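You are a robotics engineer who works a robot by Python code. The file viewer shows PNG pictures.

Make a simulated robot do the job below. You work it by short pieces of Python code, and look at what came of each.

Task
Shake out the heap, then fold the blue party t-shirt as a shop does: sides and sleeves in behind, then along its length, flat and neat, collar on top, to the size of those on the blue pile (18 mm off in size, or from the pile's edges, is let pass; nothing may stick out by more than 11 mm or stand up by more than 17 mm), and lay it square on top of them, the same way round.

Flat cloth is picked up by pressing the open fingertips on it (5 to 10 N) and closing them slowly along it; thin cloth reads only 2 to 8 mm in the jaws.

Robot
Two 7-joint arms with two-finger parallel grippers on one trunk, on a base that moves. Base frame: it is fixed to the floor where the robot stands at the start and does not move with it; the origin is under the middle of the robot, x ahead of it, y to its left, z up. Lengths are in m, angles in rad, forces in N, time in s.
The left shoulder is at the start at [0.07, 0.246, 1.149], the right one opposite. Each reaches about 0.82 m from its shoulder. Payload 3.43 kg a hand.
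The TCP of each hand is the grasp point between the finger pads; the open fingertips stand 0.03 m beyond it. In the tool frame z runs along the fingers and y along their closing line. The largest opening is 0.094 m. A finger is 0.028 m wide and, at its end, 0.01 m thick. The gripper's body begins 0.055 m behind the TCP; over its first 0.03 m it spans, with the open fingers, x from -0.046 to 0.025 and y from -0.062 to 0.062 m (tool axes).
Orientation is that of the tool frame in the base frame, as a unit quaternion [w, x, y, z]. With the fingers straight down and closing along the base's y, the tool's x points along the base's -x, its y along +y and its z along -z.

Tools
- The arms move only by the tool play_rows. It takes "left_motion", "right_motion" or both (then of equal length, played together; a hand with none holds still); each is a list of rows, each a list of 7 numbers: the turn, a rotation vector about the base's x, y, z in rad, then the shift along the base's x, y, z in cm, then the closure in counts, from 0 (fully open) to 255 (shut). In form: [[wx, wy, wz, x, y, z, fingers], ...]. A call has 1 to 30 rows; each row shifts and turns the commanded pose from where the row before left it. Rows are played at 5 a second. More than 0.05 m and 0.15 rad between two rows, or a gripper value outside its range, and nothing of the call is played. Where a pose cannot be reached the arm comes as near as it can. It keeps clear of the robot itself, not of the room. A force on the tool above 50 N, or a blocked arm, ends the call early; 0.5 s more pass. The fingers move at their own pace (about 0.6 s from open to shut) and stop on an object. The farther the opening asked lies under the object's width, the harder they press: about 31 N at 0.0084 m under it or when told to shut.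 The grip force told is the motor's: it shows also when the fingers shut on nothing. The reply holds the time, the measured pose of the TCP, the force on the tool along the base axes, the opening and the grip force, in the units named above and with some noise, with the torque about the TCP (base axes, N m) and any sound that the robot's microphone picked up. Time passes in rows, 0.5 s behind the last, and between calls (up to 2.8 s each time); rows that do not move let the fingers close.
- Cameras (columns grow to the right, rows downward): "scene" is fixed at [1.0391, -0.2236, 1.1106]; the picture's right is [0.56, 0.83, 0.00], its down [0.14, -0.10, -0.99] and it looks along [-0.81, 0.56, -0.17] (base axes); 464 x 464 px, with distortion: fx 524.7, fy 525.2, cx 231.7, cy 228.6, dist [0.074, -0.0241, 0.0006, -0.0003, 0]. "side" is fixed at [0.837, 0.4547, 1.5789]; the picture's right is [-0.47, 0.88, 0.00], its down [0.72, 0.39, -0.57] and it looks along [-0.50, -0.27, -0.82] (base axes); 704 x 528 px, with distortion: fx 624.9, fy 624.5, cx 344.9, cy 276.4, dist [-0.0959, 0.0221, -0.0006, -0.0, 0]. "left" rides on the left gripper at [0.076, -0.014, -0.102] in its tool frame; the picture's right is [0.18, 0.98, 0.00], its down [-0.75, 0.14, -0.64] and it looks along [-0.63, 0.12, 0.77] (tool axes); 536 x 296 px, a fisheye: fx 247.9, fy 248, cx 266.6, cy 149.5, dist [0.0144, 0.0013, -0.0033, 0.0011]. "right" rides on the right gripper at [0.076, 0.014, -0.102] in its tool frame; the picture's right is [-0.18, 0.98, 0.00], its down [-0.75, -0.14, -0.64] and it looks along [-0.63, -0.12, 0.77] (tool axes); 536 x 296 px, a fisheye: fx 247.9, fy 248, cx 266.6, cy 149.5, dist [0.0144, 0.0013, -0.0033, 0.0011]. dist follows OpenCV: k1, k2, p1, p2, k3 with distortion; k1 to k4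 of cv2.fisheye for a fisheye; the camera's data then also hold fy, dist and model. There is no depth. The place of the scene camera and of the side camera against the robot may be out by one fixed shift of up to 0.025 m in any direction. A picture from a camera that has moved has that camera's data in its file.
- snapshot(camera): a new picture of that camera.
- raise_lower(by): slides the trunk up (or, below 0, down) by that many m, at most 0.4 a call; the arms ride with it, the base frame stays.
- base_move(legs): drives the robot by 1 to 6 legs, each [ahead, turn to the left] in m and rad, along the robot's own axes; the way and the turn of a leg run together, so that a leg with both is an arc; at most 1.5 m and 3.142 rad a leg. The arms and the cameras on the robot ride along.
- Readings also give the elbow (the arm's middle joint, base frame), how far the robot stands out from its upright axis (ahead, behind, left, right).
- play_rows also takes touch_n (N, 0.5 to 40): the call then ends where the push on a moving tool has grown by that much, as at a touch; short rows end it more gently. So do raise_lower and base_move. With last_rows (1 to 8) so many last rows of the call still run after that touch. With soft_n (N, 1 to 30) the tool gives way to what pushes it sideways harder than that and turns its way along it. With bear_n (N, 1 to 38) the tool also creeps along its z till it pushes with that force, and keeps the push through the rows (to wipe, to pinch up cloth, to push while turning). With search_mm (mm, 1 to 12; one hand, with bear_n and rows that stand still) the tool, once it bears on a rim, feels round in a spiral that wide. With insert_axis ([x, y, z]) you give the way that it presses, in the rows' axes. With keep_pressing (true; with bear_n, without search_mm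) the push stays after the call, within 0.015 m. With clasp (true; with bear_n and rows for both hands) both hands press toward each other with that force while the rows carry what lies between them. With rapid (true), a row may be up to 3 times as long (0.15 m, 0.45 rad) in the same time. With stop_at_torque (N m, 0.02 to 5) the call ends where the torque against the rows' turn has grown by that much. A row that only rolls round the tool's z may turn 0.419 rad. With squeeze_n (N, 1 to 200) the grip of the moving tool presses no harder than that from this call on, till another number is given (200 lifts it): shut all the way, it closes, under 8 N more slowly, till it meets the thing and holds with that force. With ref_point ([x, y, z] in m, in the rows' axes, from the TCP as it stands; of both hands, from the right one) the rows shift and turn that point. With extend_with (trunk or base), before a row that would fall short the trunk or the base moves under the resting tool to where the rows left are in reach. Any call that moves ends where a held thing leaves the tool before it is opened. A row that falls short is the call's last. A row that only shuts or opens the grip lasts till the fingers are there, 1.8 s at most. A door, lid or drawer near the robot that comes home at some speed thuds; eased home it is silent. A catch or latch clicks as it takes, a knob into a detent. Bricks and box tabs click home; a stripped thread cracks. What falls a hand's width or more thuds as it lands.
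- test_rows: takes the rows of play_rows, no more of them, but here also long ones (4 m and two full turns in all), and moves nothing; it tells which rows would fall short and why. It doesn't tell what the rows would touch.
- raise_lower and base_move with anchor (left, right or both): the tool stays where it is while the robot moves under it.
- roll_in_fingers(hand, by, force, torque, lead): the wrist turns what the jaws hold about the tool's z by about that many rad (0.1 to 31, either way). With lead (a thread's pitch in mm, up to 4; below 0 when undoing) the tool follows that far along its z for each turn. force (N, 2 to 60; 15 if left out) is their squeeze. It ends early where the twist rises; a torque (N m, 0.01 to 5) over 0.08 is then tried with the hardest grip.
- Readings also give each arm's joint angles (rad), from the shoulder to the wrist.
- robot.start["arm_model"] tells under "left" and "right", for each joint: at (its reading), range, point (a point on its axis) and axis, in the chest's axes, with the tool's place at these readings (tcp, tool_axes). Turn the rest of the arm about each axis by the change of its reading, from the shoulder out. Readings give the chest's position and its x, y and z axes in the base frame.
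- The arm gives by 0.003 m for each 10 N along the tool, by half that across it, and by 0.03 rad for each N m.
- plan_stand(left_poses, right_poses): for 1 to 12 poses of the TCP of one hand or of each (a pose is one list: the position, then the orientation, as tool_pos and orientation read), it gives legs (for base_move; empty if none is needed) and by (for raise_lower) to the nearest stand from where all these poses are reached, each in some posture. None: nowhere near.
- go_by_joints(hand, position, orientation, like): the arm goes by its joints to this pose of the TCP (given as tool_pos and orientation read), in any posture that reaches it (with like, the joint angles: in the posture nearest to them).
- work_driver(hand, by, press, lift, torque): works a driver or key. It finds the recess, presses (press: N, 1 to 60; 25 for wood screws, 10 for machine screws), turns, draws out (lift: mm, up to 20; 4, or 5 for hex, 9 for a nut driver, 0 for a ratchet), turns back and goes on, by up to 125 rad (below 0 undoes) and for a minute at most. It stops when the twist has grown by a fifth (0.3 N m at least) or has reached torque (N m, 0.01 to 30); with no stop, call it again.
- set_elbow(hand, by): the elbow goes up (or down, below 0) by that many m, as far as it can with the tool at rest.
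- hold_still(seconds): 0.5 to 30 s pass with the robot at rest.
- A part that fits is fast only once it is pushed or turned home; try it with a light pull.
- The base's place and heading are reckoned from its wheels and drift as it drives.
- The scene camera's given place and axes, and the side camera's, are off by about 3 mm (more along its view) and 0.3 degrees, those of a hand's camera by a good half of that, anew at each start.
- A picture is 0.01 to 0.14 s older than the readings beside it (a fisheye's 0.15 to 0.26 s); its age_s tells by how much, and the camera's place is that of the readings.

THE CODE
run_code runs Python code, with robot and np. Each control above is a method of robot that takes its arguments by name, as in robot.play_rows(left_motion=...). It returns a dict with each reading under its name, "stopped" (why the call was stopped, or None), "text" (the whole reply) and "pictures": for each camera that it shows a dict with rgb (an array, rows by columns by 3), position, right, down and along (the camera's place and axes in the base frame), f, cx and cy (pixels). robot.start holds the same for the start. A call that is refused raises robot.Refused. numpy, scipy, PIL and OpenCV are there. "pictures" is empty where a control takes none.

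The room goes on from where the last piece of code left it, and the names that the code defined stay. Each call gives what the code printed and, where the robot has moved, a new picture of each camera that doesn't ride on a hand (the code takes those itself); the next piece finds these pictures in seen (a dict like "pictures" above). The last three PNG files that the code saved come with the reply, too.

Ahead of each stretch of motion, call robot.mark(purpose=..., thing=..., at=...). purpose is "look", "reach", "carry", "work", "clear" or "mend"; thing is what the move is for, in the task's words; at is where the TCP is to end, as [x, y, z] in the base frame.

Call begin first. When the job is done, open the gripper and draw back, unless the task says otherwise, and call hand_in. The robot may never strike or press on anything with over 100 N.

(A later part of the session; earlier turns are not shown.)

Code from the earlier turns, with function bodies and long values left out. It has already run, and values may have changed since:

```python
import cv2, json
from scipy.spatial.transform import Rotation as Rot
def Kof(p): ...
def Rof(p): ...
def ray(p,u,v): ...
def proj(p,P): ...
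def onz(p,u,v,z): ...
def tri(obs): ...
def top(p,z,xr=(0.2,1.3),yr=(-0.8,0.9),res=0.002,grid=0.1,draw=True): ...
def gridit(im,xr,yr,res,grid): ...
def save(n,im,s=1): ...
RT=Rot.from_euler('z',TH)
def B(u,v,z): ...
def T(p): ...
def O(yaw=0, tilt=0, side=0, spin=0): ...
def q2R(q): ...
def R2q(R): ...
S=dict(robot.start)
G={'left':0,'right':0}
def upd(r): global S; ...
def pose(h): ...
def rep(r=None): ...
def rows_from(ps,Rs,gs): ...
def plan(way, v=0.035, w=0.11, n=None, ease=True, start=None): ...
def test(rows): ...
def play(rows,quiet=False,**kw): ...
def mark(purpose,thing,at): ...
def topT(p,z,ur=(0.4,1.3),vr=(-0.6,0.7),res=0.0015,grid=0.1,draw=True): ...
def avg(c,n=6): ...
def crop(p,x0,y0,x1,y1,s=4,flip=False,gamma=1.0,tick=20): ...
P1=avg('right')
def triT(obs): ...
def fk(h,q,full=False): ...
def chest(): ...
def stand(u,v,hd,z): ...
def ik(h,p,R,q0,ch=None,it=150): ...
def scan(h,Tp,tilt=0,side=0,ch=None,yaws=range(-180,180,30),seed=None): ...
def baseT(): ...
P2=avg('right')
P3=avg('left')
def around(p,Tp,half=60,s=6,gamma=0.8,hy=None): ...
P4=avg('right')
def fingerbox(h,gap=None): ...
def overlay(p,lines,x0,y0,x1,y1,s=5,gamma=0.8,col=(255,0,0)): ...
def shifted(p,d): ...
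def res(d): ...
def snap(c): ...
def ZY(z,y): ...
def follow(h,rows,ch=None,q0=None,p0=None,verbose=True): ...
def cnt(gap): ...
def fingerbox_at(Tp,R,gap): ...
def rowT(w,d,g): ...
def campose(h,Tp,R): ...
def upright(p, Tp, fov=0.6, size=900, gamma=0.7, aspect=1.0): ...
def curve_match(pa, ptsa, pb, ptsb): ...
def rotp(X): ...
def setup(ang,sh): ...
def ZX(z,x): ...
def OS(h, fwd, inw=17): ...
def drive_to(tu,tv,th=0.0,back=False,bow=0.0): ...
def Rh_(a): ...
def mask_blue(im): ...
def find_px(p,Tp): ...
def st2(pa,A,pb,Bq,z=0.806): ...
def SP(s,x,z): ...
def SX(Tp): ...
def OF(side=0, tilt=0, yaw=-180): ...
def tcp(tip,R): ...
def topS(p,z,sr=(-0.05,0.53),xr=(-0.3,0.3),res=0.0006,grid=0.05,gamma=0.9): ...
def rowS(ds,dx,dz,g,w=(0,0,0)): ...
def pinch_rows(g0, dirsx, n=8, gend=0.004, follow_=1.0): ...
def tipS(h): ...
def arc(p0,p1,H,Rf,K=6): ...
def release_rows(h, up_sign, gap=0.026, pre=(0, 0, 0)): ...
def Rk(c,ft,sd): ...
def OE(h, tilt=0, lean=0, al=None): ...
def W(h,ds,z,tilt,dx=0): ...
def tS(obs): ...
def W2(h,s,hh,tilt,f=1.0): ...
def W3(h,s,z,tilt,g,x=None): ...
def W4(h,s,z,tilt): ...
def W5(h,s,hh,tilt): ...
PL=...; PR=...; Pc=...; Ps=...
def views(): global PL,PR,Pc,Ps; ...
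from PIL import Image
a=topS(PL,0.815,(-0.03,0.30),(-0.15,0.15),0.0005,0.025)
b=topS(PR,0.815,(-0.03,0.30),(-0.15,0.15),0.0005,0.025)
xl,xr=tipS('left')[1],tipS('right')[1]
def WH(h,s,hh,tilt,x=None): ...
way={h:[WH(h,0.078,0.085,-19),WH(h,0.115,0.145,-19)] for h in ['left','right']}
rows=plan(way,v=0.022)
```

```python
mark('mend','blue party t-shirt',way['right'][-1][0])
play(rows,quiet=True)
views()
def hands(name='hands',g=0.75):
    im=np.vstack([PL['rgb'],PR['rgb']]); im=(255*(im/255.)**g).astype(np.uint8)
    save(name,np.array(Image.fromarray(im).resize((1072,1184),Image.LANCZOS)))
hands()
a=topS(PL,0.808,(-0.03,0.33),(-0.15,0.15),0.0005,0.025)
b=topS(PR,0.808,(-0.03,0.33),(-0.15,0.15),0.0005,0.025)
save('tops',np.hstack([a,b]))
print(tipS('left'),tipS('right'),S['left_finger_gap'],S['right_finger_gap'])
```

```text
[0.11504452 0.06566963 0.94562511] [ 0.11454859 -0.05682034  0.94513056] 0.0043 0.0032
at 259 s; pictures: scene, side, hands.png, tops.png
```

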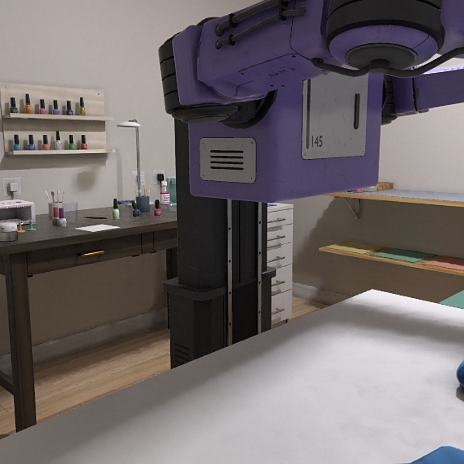

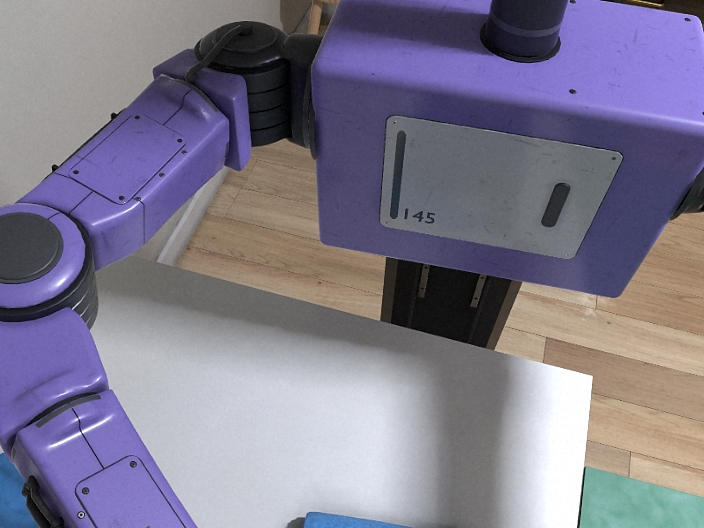

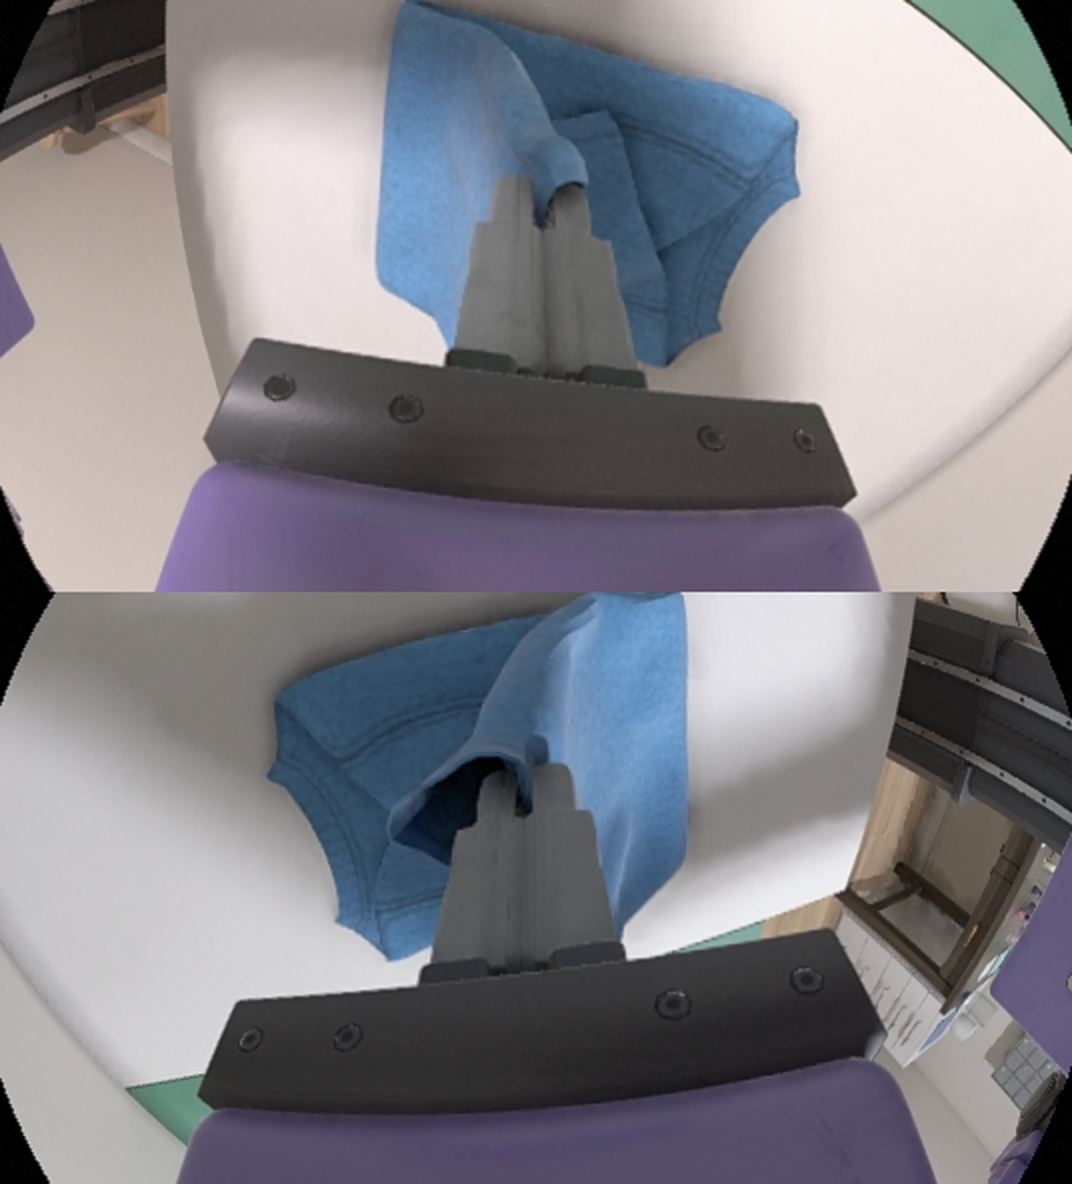

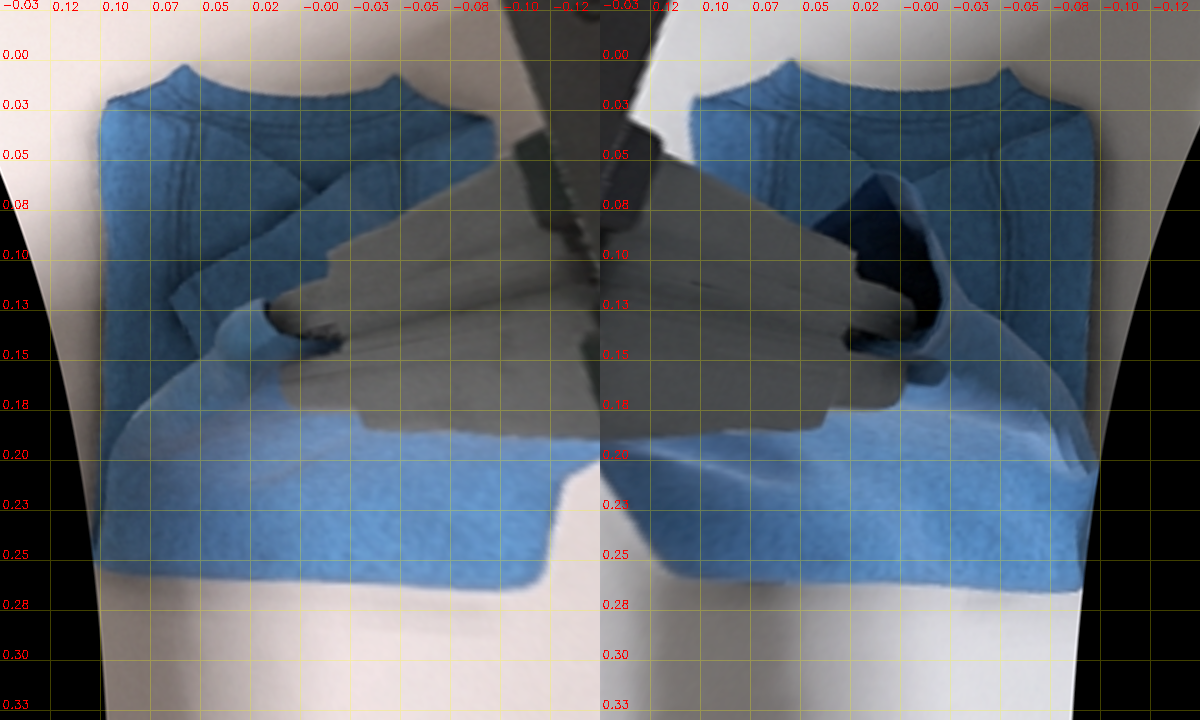

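```python
save('r',crop(PR,150,0,360,170,5.2,gamma=0.55))
save('l',crop(PL,190,0,400,170,5.2,gamma=0.55))
print(SX(T(PL['position'])),SX(T(PR['position'])))
```

```text
[0.08532742 0.14137057 1.0754    ] [ 0.08536391 -0.13198165  1.0751    ]
at 259 s; pictures: r.png, l.png
```

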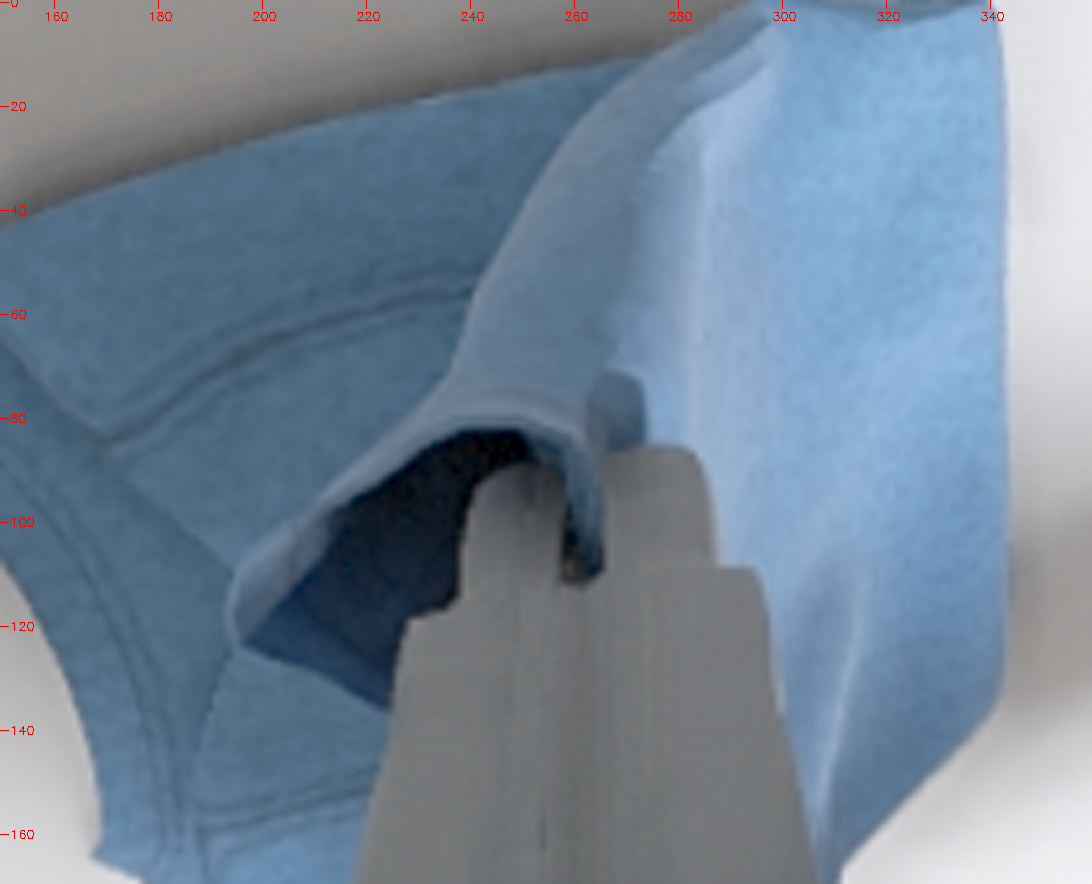

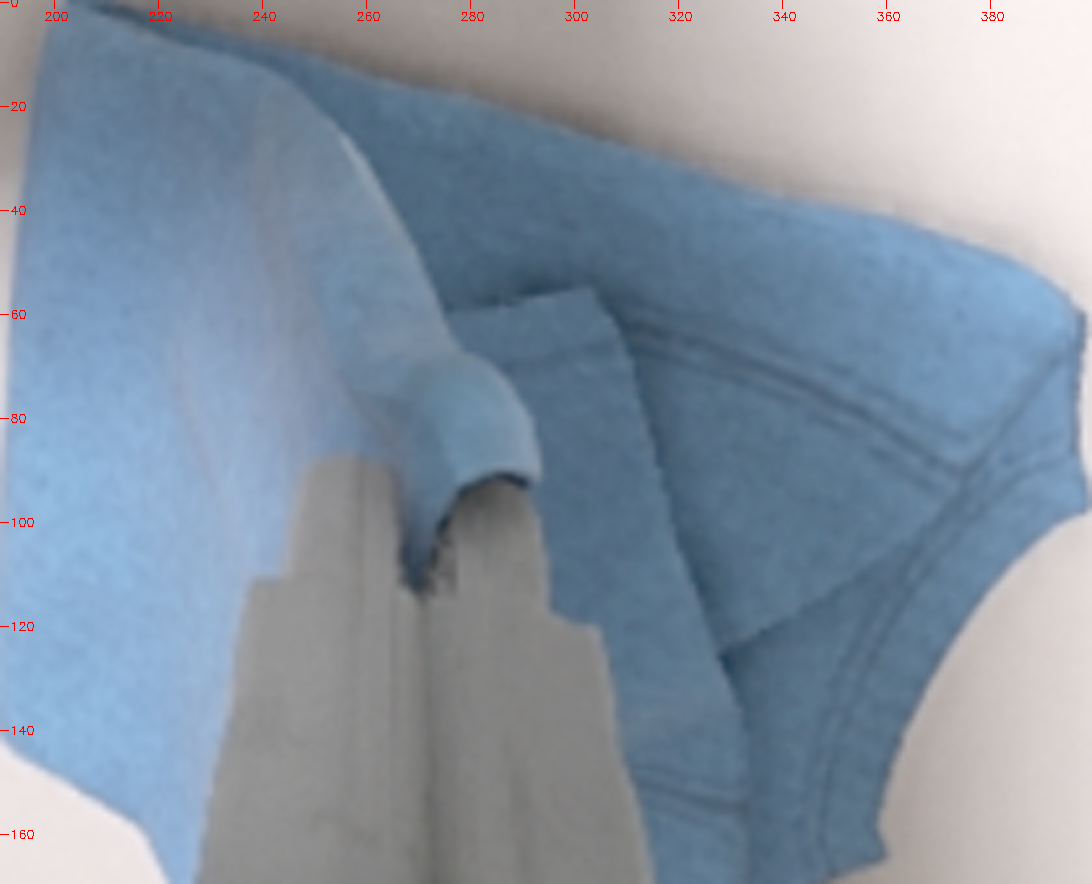

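```python
def WH(h,s,hh,tilt,x=None,roll=0,lean=0):
    R=OE(h,tilt,lean)*Rot.from_euler('z',roll,degrees=True); x=(xl if h=='left' else xr) if x is None else x
    return (tcp(SP(s,x,0.80+hh),R),R)
way={'left':[WH('left',0.135,0.120,-15,xl+0.004),WH('left',0.122,0.088,-12,xl+0.006)],
     'right':[WH('right',0.135,0.120,-15,xr+0.007,-22,7),WH('right',0.122,0.088,-12,xr+0.010,-28,9)]}
rows=plan(way,v=0.016,w=0.10)
t=test(rows); print(len(rows['left']),t)
if t.startswith('every'):
    mark('mend','blue party t-shirt',way['right'][-1][0])
    play(rows,quiet=True); views(); hands(g=0.6)
    a=topS(PL,0.815,(-0.03,0.33),(-0.15,0.15),0.0005,0.025)
    b=topS(PR,0.815,(-0.03,0.33),(-0.15,0.15),0.0005,0.025)
    save('tops',np.hstack([a,b]))
    print(tipS('left'),tipS('right'),S['left_finger_gap'],S['right_finger_gap'])
```

```text
8 every row is in reach
[0.12215961 0.07206888 0.88742243] [ 0.12271496 -0.04686292  0.8879328 ] 0.0043 0.0032
at 262 s; pictures: scene, side, hands.png, tops.png
```

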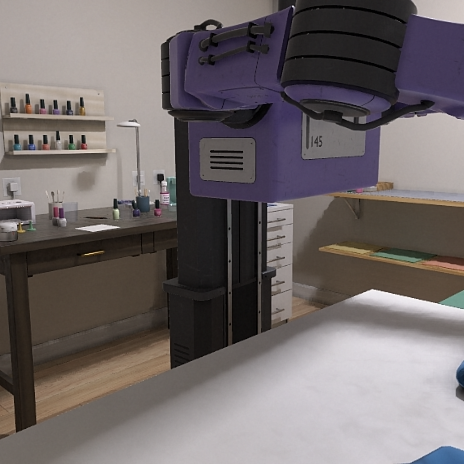

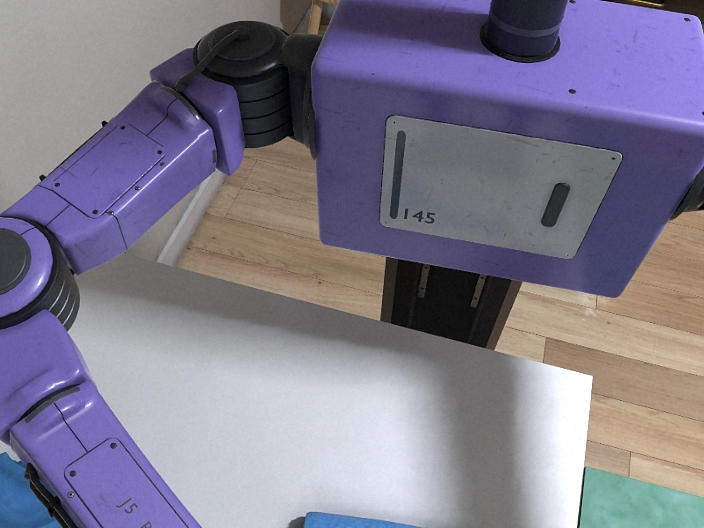

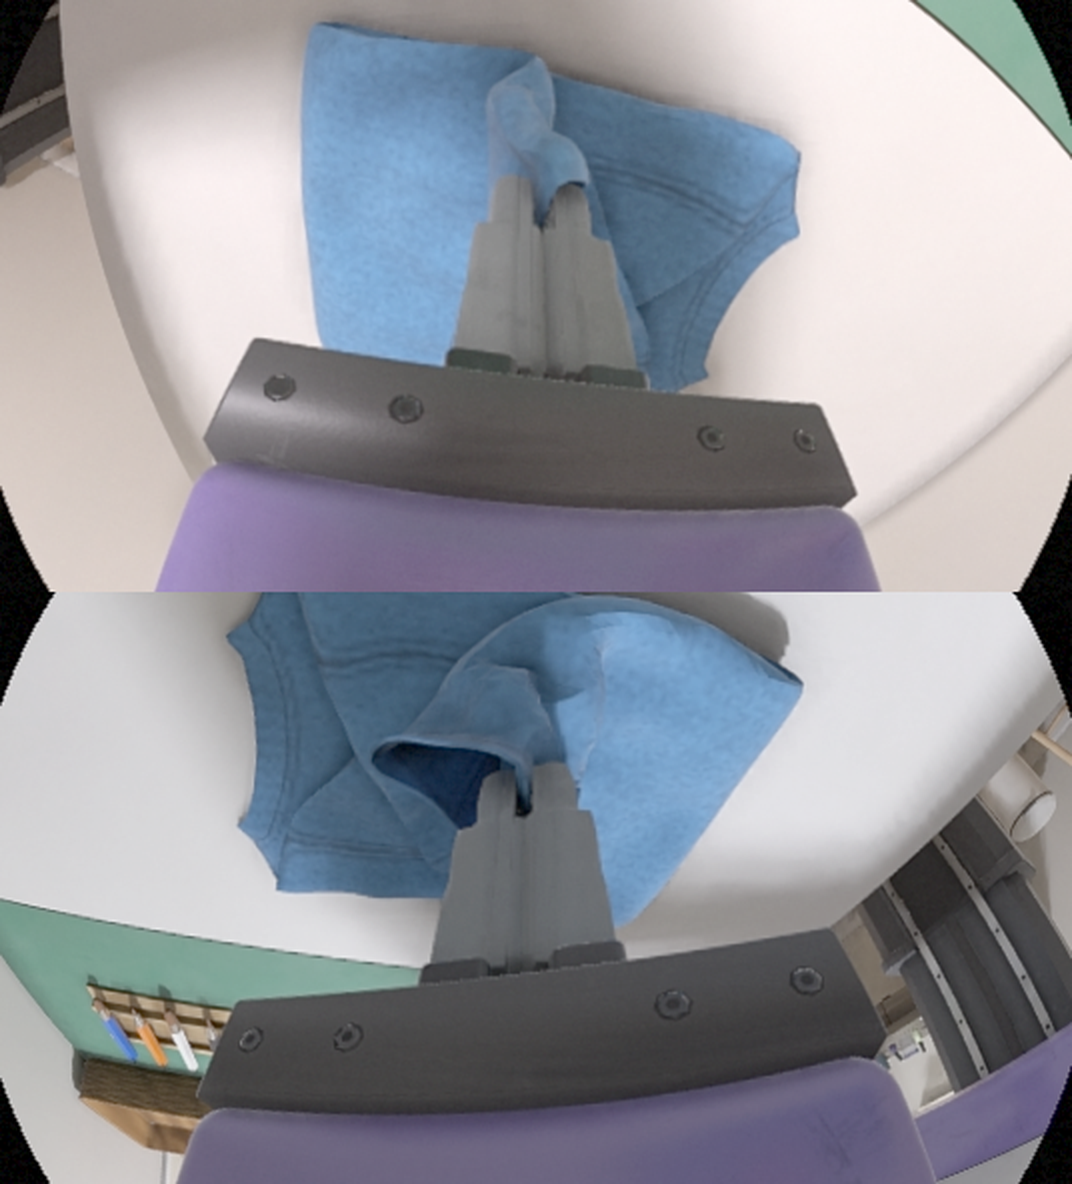

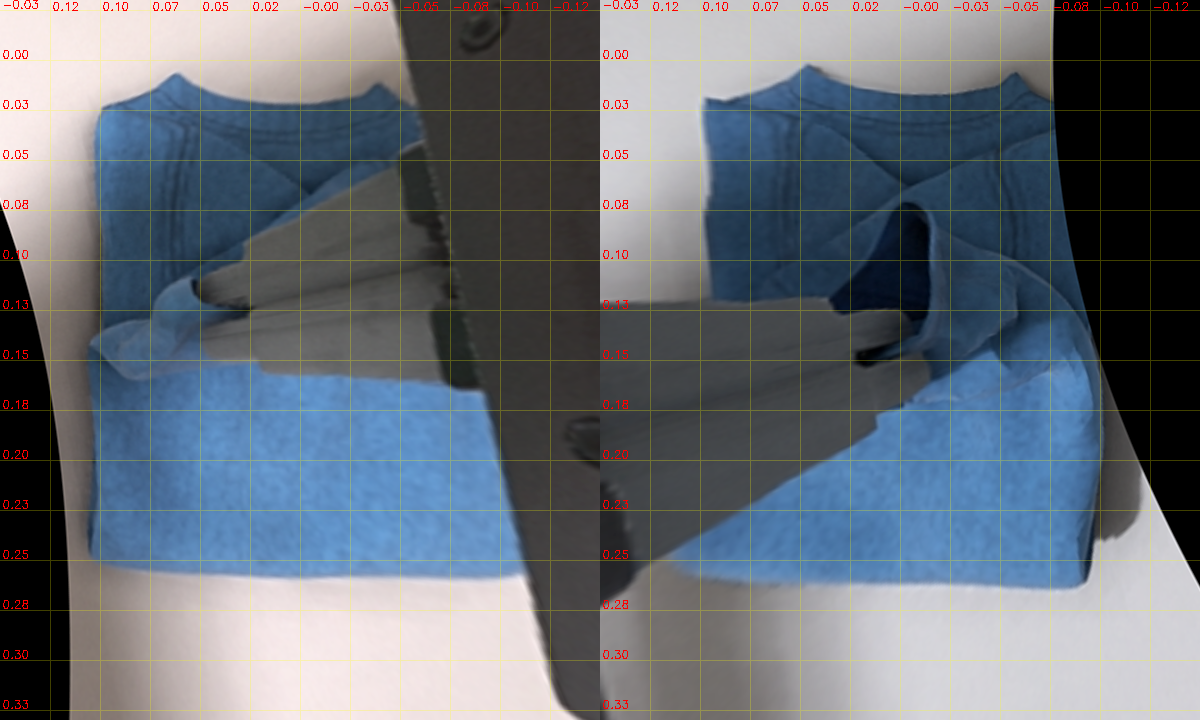

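```python
save('r',crop(PR,150,0,420,180,4.2,gamma=0.5))
save('l',crop(PL,140,0,410,180,4.2,gamma=0.55))
print(SX(T(PL['position'])),SX(T(PR['position'])))
```

```text
[0.10909789 0.14818928 1.0193    ] [ 0.0756438  -0.14035837  0.9997    ]
at 262 s; pictures: r.png, l.png
```

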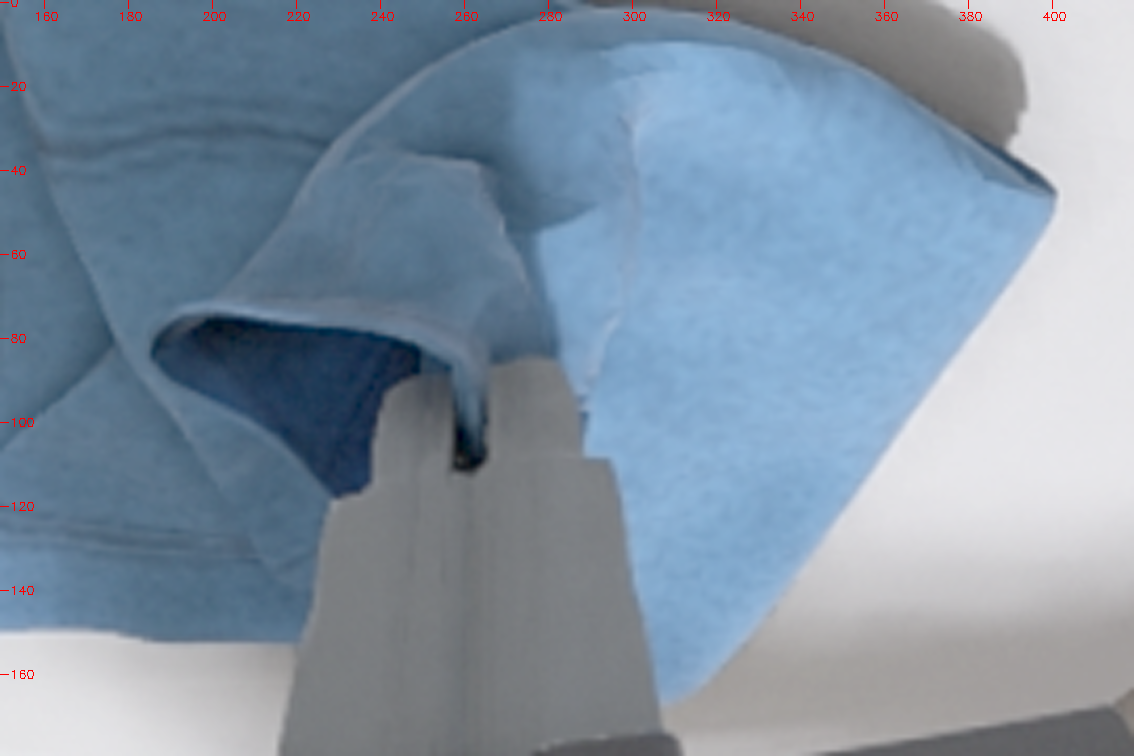

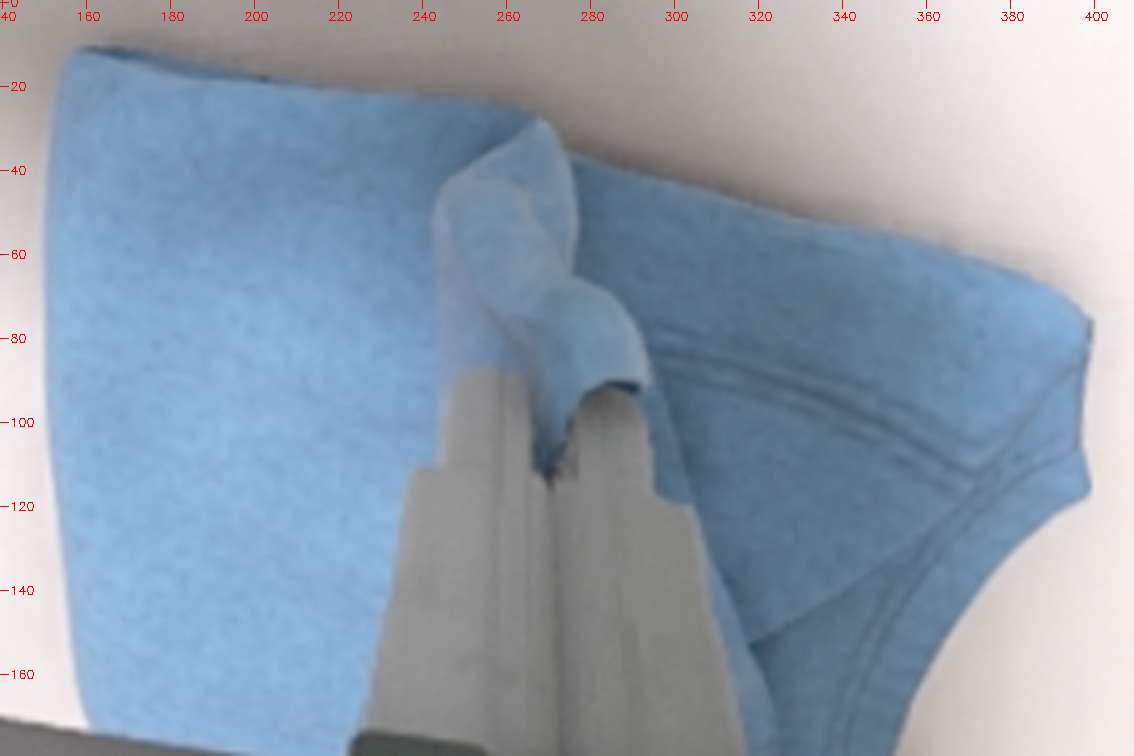

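```python
way={'left':[WH('left',0.105,0.062,-16,xl+0.005),WH('left',0.075,0.040,-20,xl+0.002)],
     'right':[WH('right',0.103,0.060,-16,xr+0.009,-26,12),WH('right',0.075,0.038,-20,xr+0.002,-14,10)]}
rows=plan(way,v=0.012,w=0.10)
t=test(rows); print(len(rows['left']),t)
def look2(z=0.815,g=0.6):
    views(); hands(g=g)
    a=topS(PL,z,(-0.03,0.30),(-0.15,0.15),0.0005,0.025)
    b=topS(PR,z,(-0.03,0.30),(-0.15,0.15),0.0005,0.025)
    save('tops',np.hstack([a,b]))
    print(tipS('left'),tipS('right'),S['left_finger_gap'],S['right_finger_gap'])
if t.startswith('every'):
    mark('mend','blue party t-shirt',way['right'][-1][0])
    play(rows,quiet=True); look2()
```

```text
8 every row is in reach
[0.07493491 0.06776276 0.8406932 ] [ 0.07481874 -0.05509733  0.83785153] 0.0043 0.0032
at 264 s; pictures: scene, side, hands.png, tops.png
```

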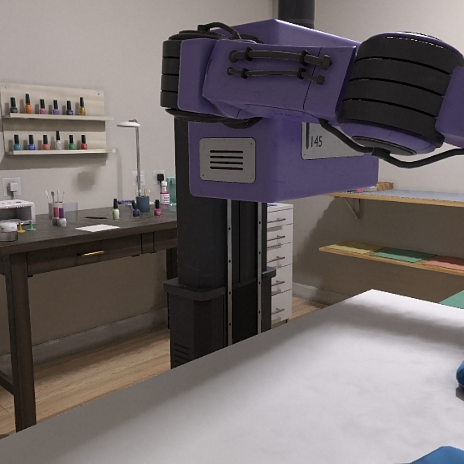

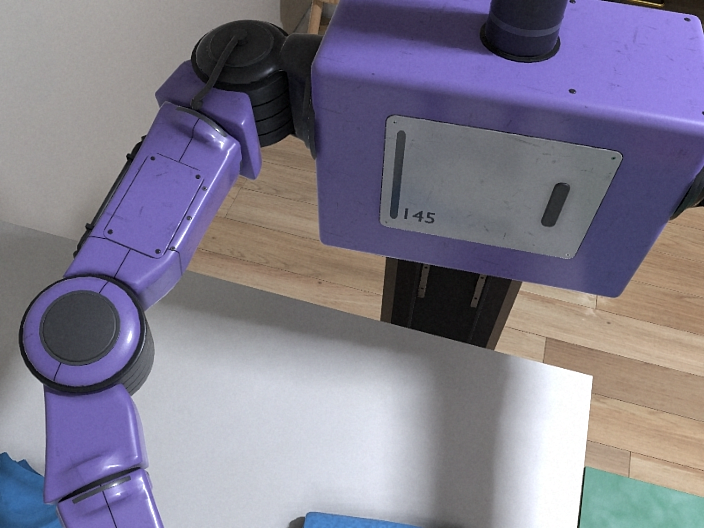

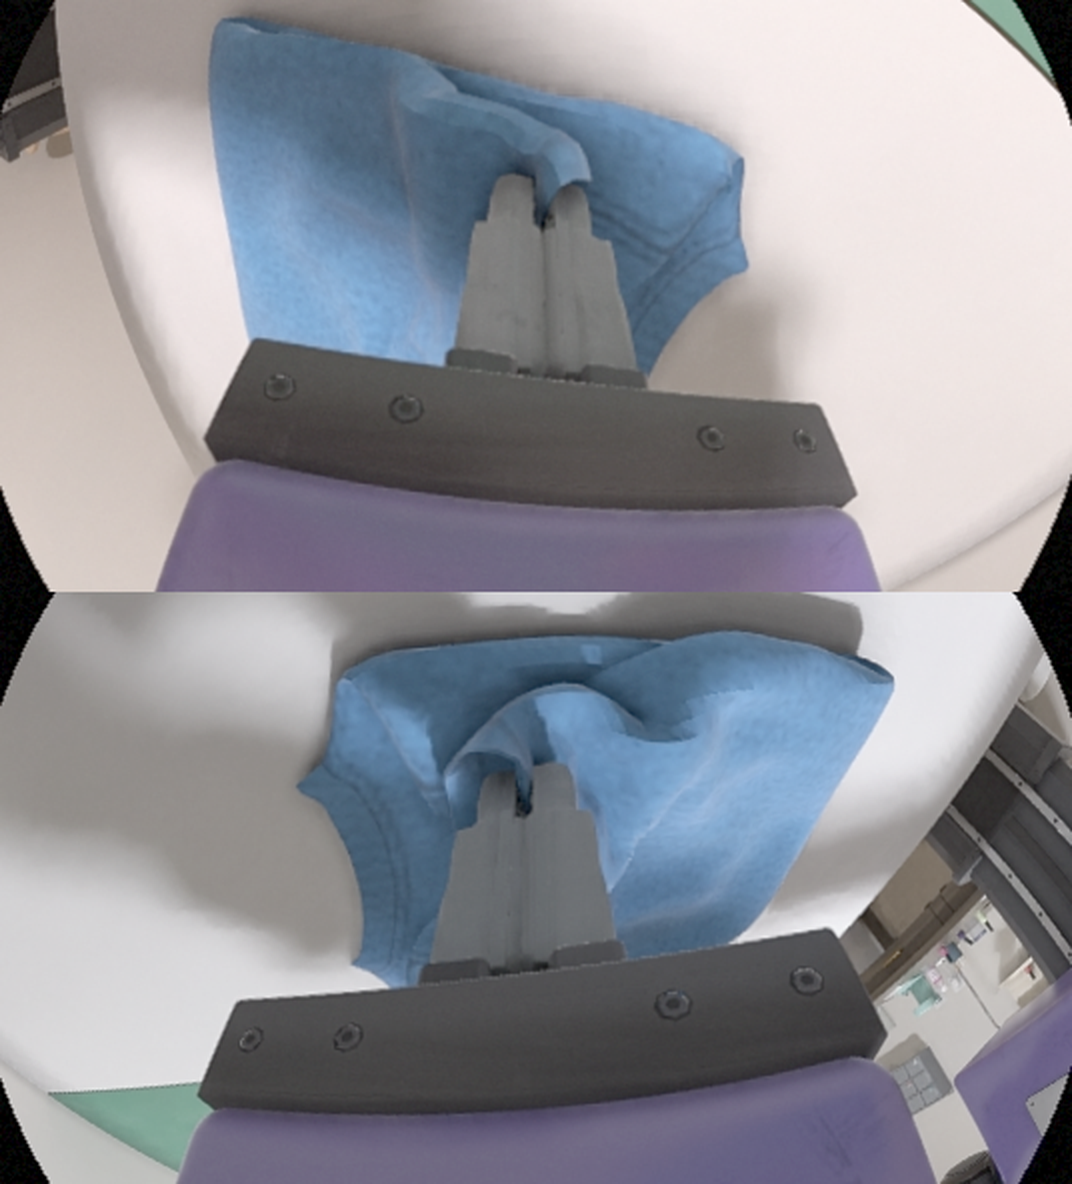

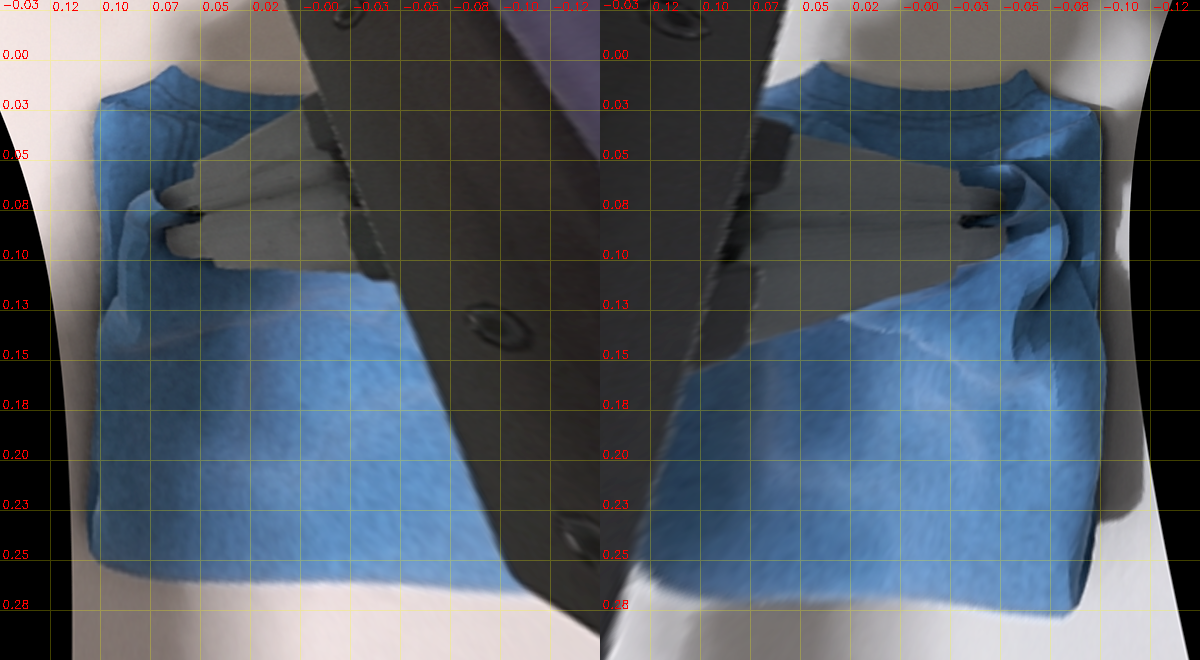

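```python
way={'left':[WH('left',0.047,0.026,-20,xl+0.001)],
     'right':[WH('right',0.047,0.025,-20,xr-0.004,0,5)]}
rows=plan(way,v=0.008,w=0.08)
t=test(rows); print(len(rows['left']),t)
if t.startswith('every'):
    mark('mend','blue party t-shirt',way['right'][-1][0])
    play(rows,quiet=True); look2()
```

```text
6 every row is in reach
[0.04786866 0.06721684 0.8253932 ] [ 0.04688657 -0.06041205  0.82555957] 0.0043 0.0032
at 267 s; pictures: scene, side, hands.png, tops.png
```

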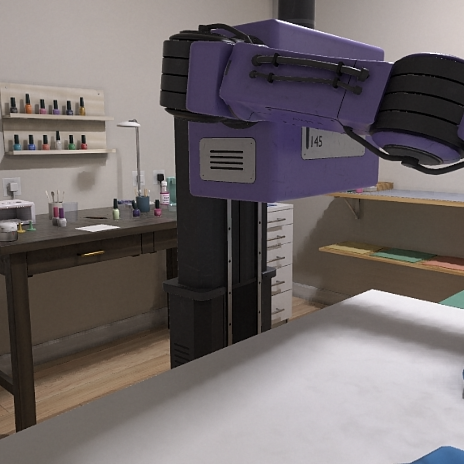

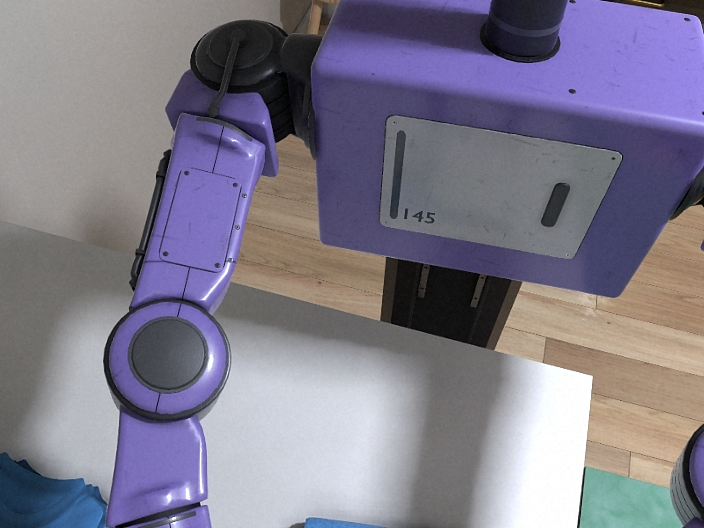

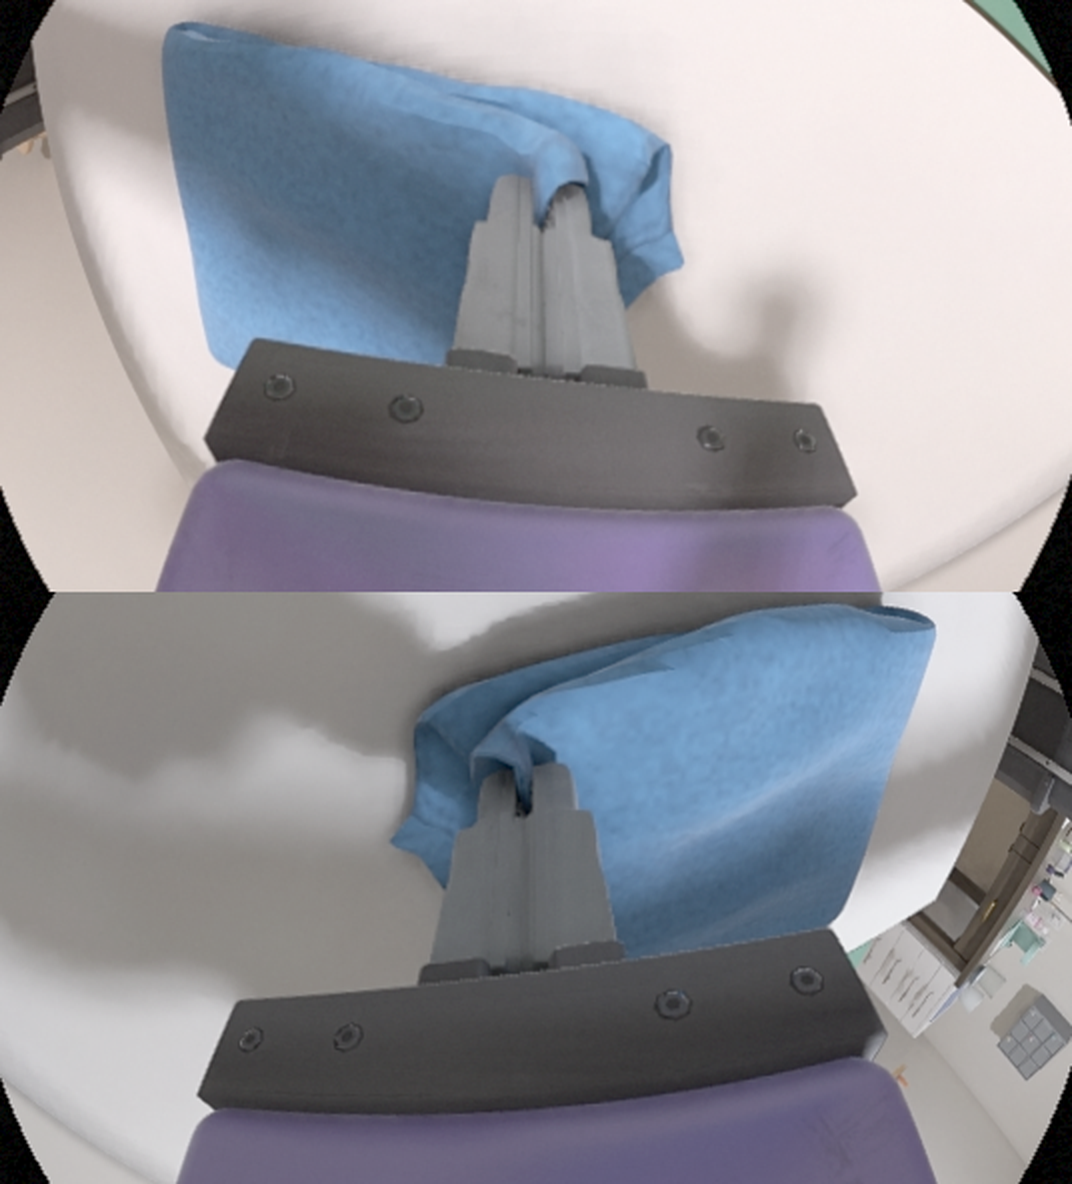

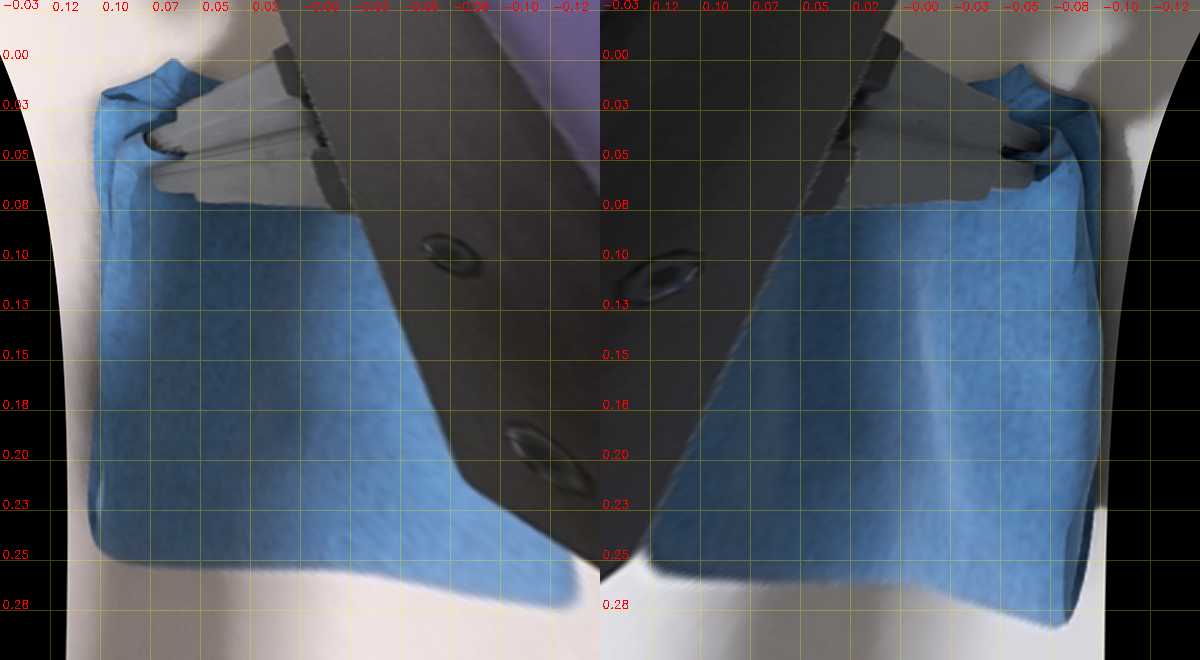

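```python
rows={}
for h in ['left','right']:
    p,R=pose(h); tip=tipS(h); zt=RT.inv().apply(R.apply([0,0,1]))
    r0=[rowT((0,0,0),(0,0,0),cnt(0.014))]*2
    G[h]=cnt(0.014)
    p1=T(p)-zt*0.022+np.array([0,0,0.002])
    R2=OE(h,-4); x=0.072 if h=='left' else -0.066
    rr=plan({h:[(p1,R,cnt(0.014)),(tcp(SP(0.030,x,0.885),R2),R2,cnt(0.05))]},v=0.014,n=7)[h]
    rows[h]=r0+rr
t=test(rows); print(len(rows['left']),len(rows['right']),t)
if t.startswith('every'):
    mark('clear','blue party t-shirt',tcp(SP(0.03,-0.066,0.885),R2))
    play(rows,quiet=True); look2()
```

```text
9 9 every row is in reach
[0.02961233 0.07186224 0.88538574] [ 0.02981708 -0.06587816  0.88547347] 0.0503 0.0496
at 277 s; pictures: scene, side, hands.png, tops.png
```

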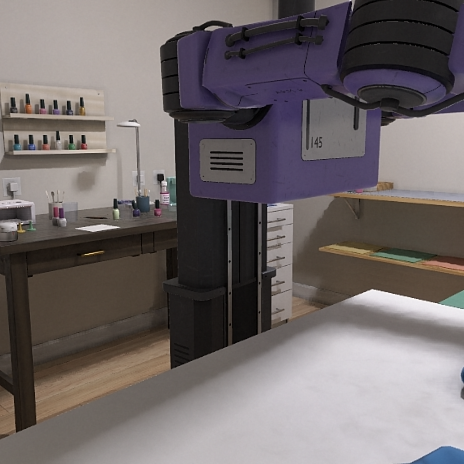

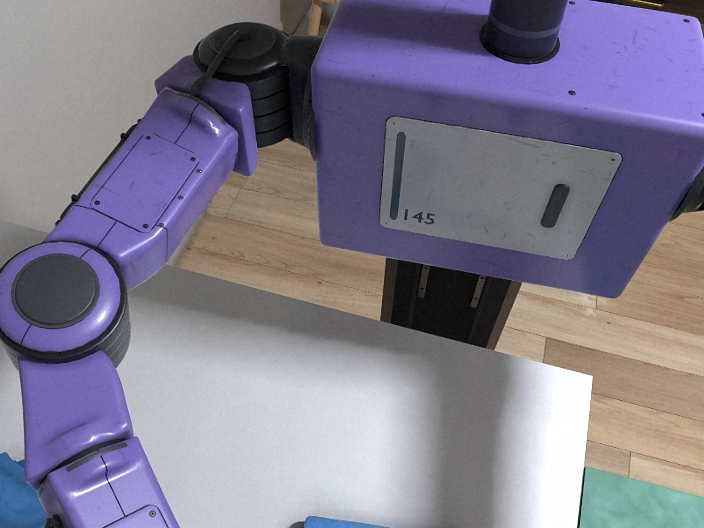

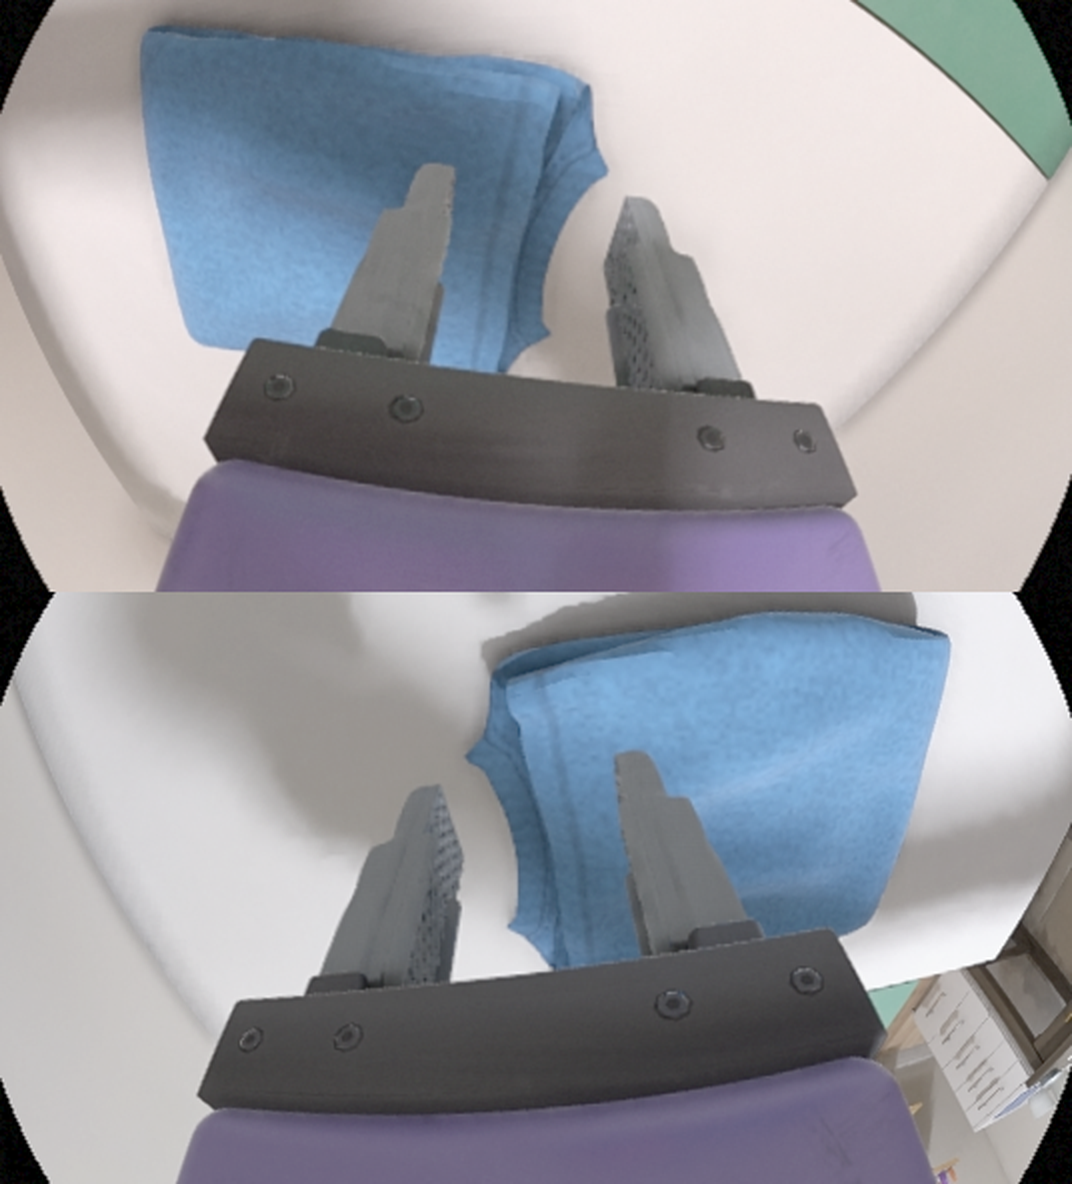

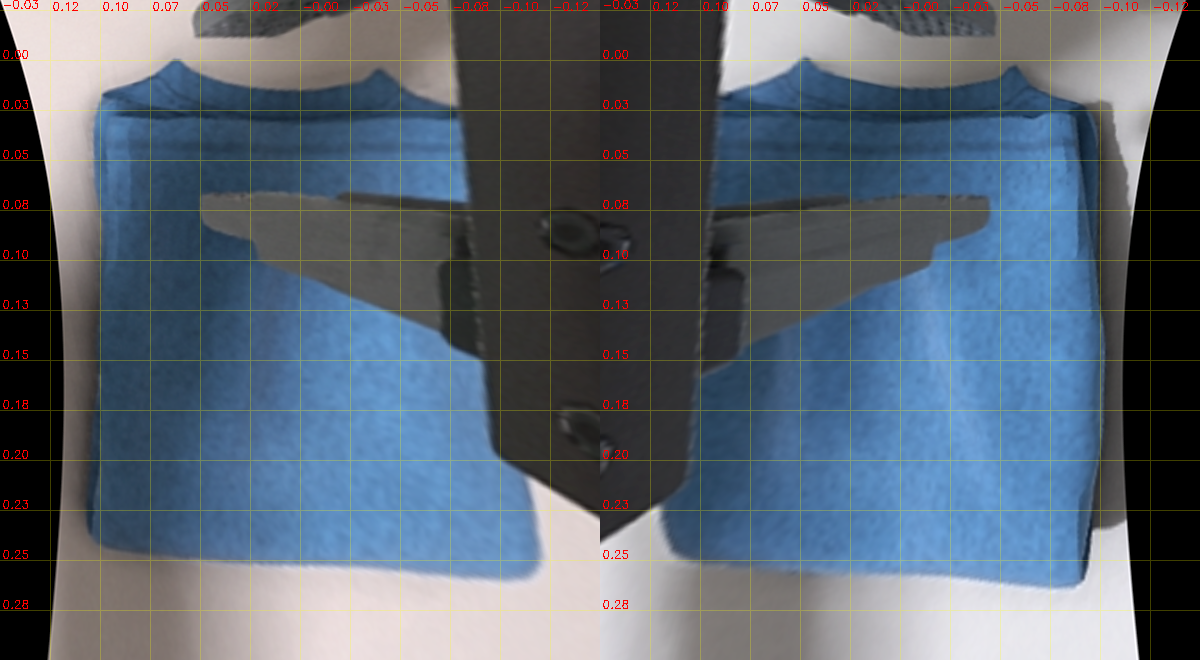

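```python
PLa,PRa=PL,PR
save('r',crop(PR,220,0,490,200,4.2,gamma=0.6))
save('l',crop(PL,55,0,325,200,4.2,gamma=0.6))
ims=[]
for p in [P1,P2,P3,P4]:
    print(T(p['position']))
    ims.append(topT(p,0.858,(0.76,1.09),(-0.27,0.03),0.0006,0.025))
save('pile',np.vstack([np.hstack(ims[:2]),np.hstack(ims[2:])]))
```

```text
[ 0.34985122 -0.04861609  1.2912    ]
[0.59785185 0.16956317 1.2908    ]
[0.56393849 0.52895221 1.1933    ]
[0.63718933 0.02945374 1.1027    ]
at 277 s; pictures: r.png, l.png, pile.png
```

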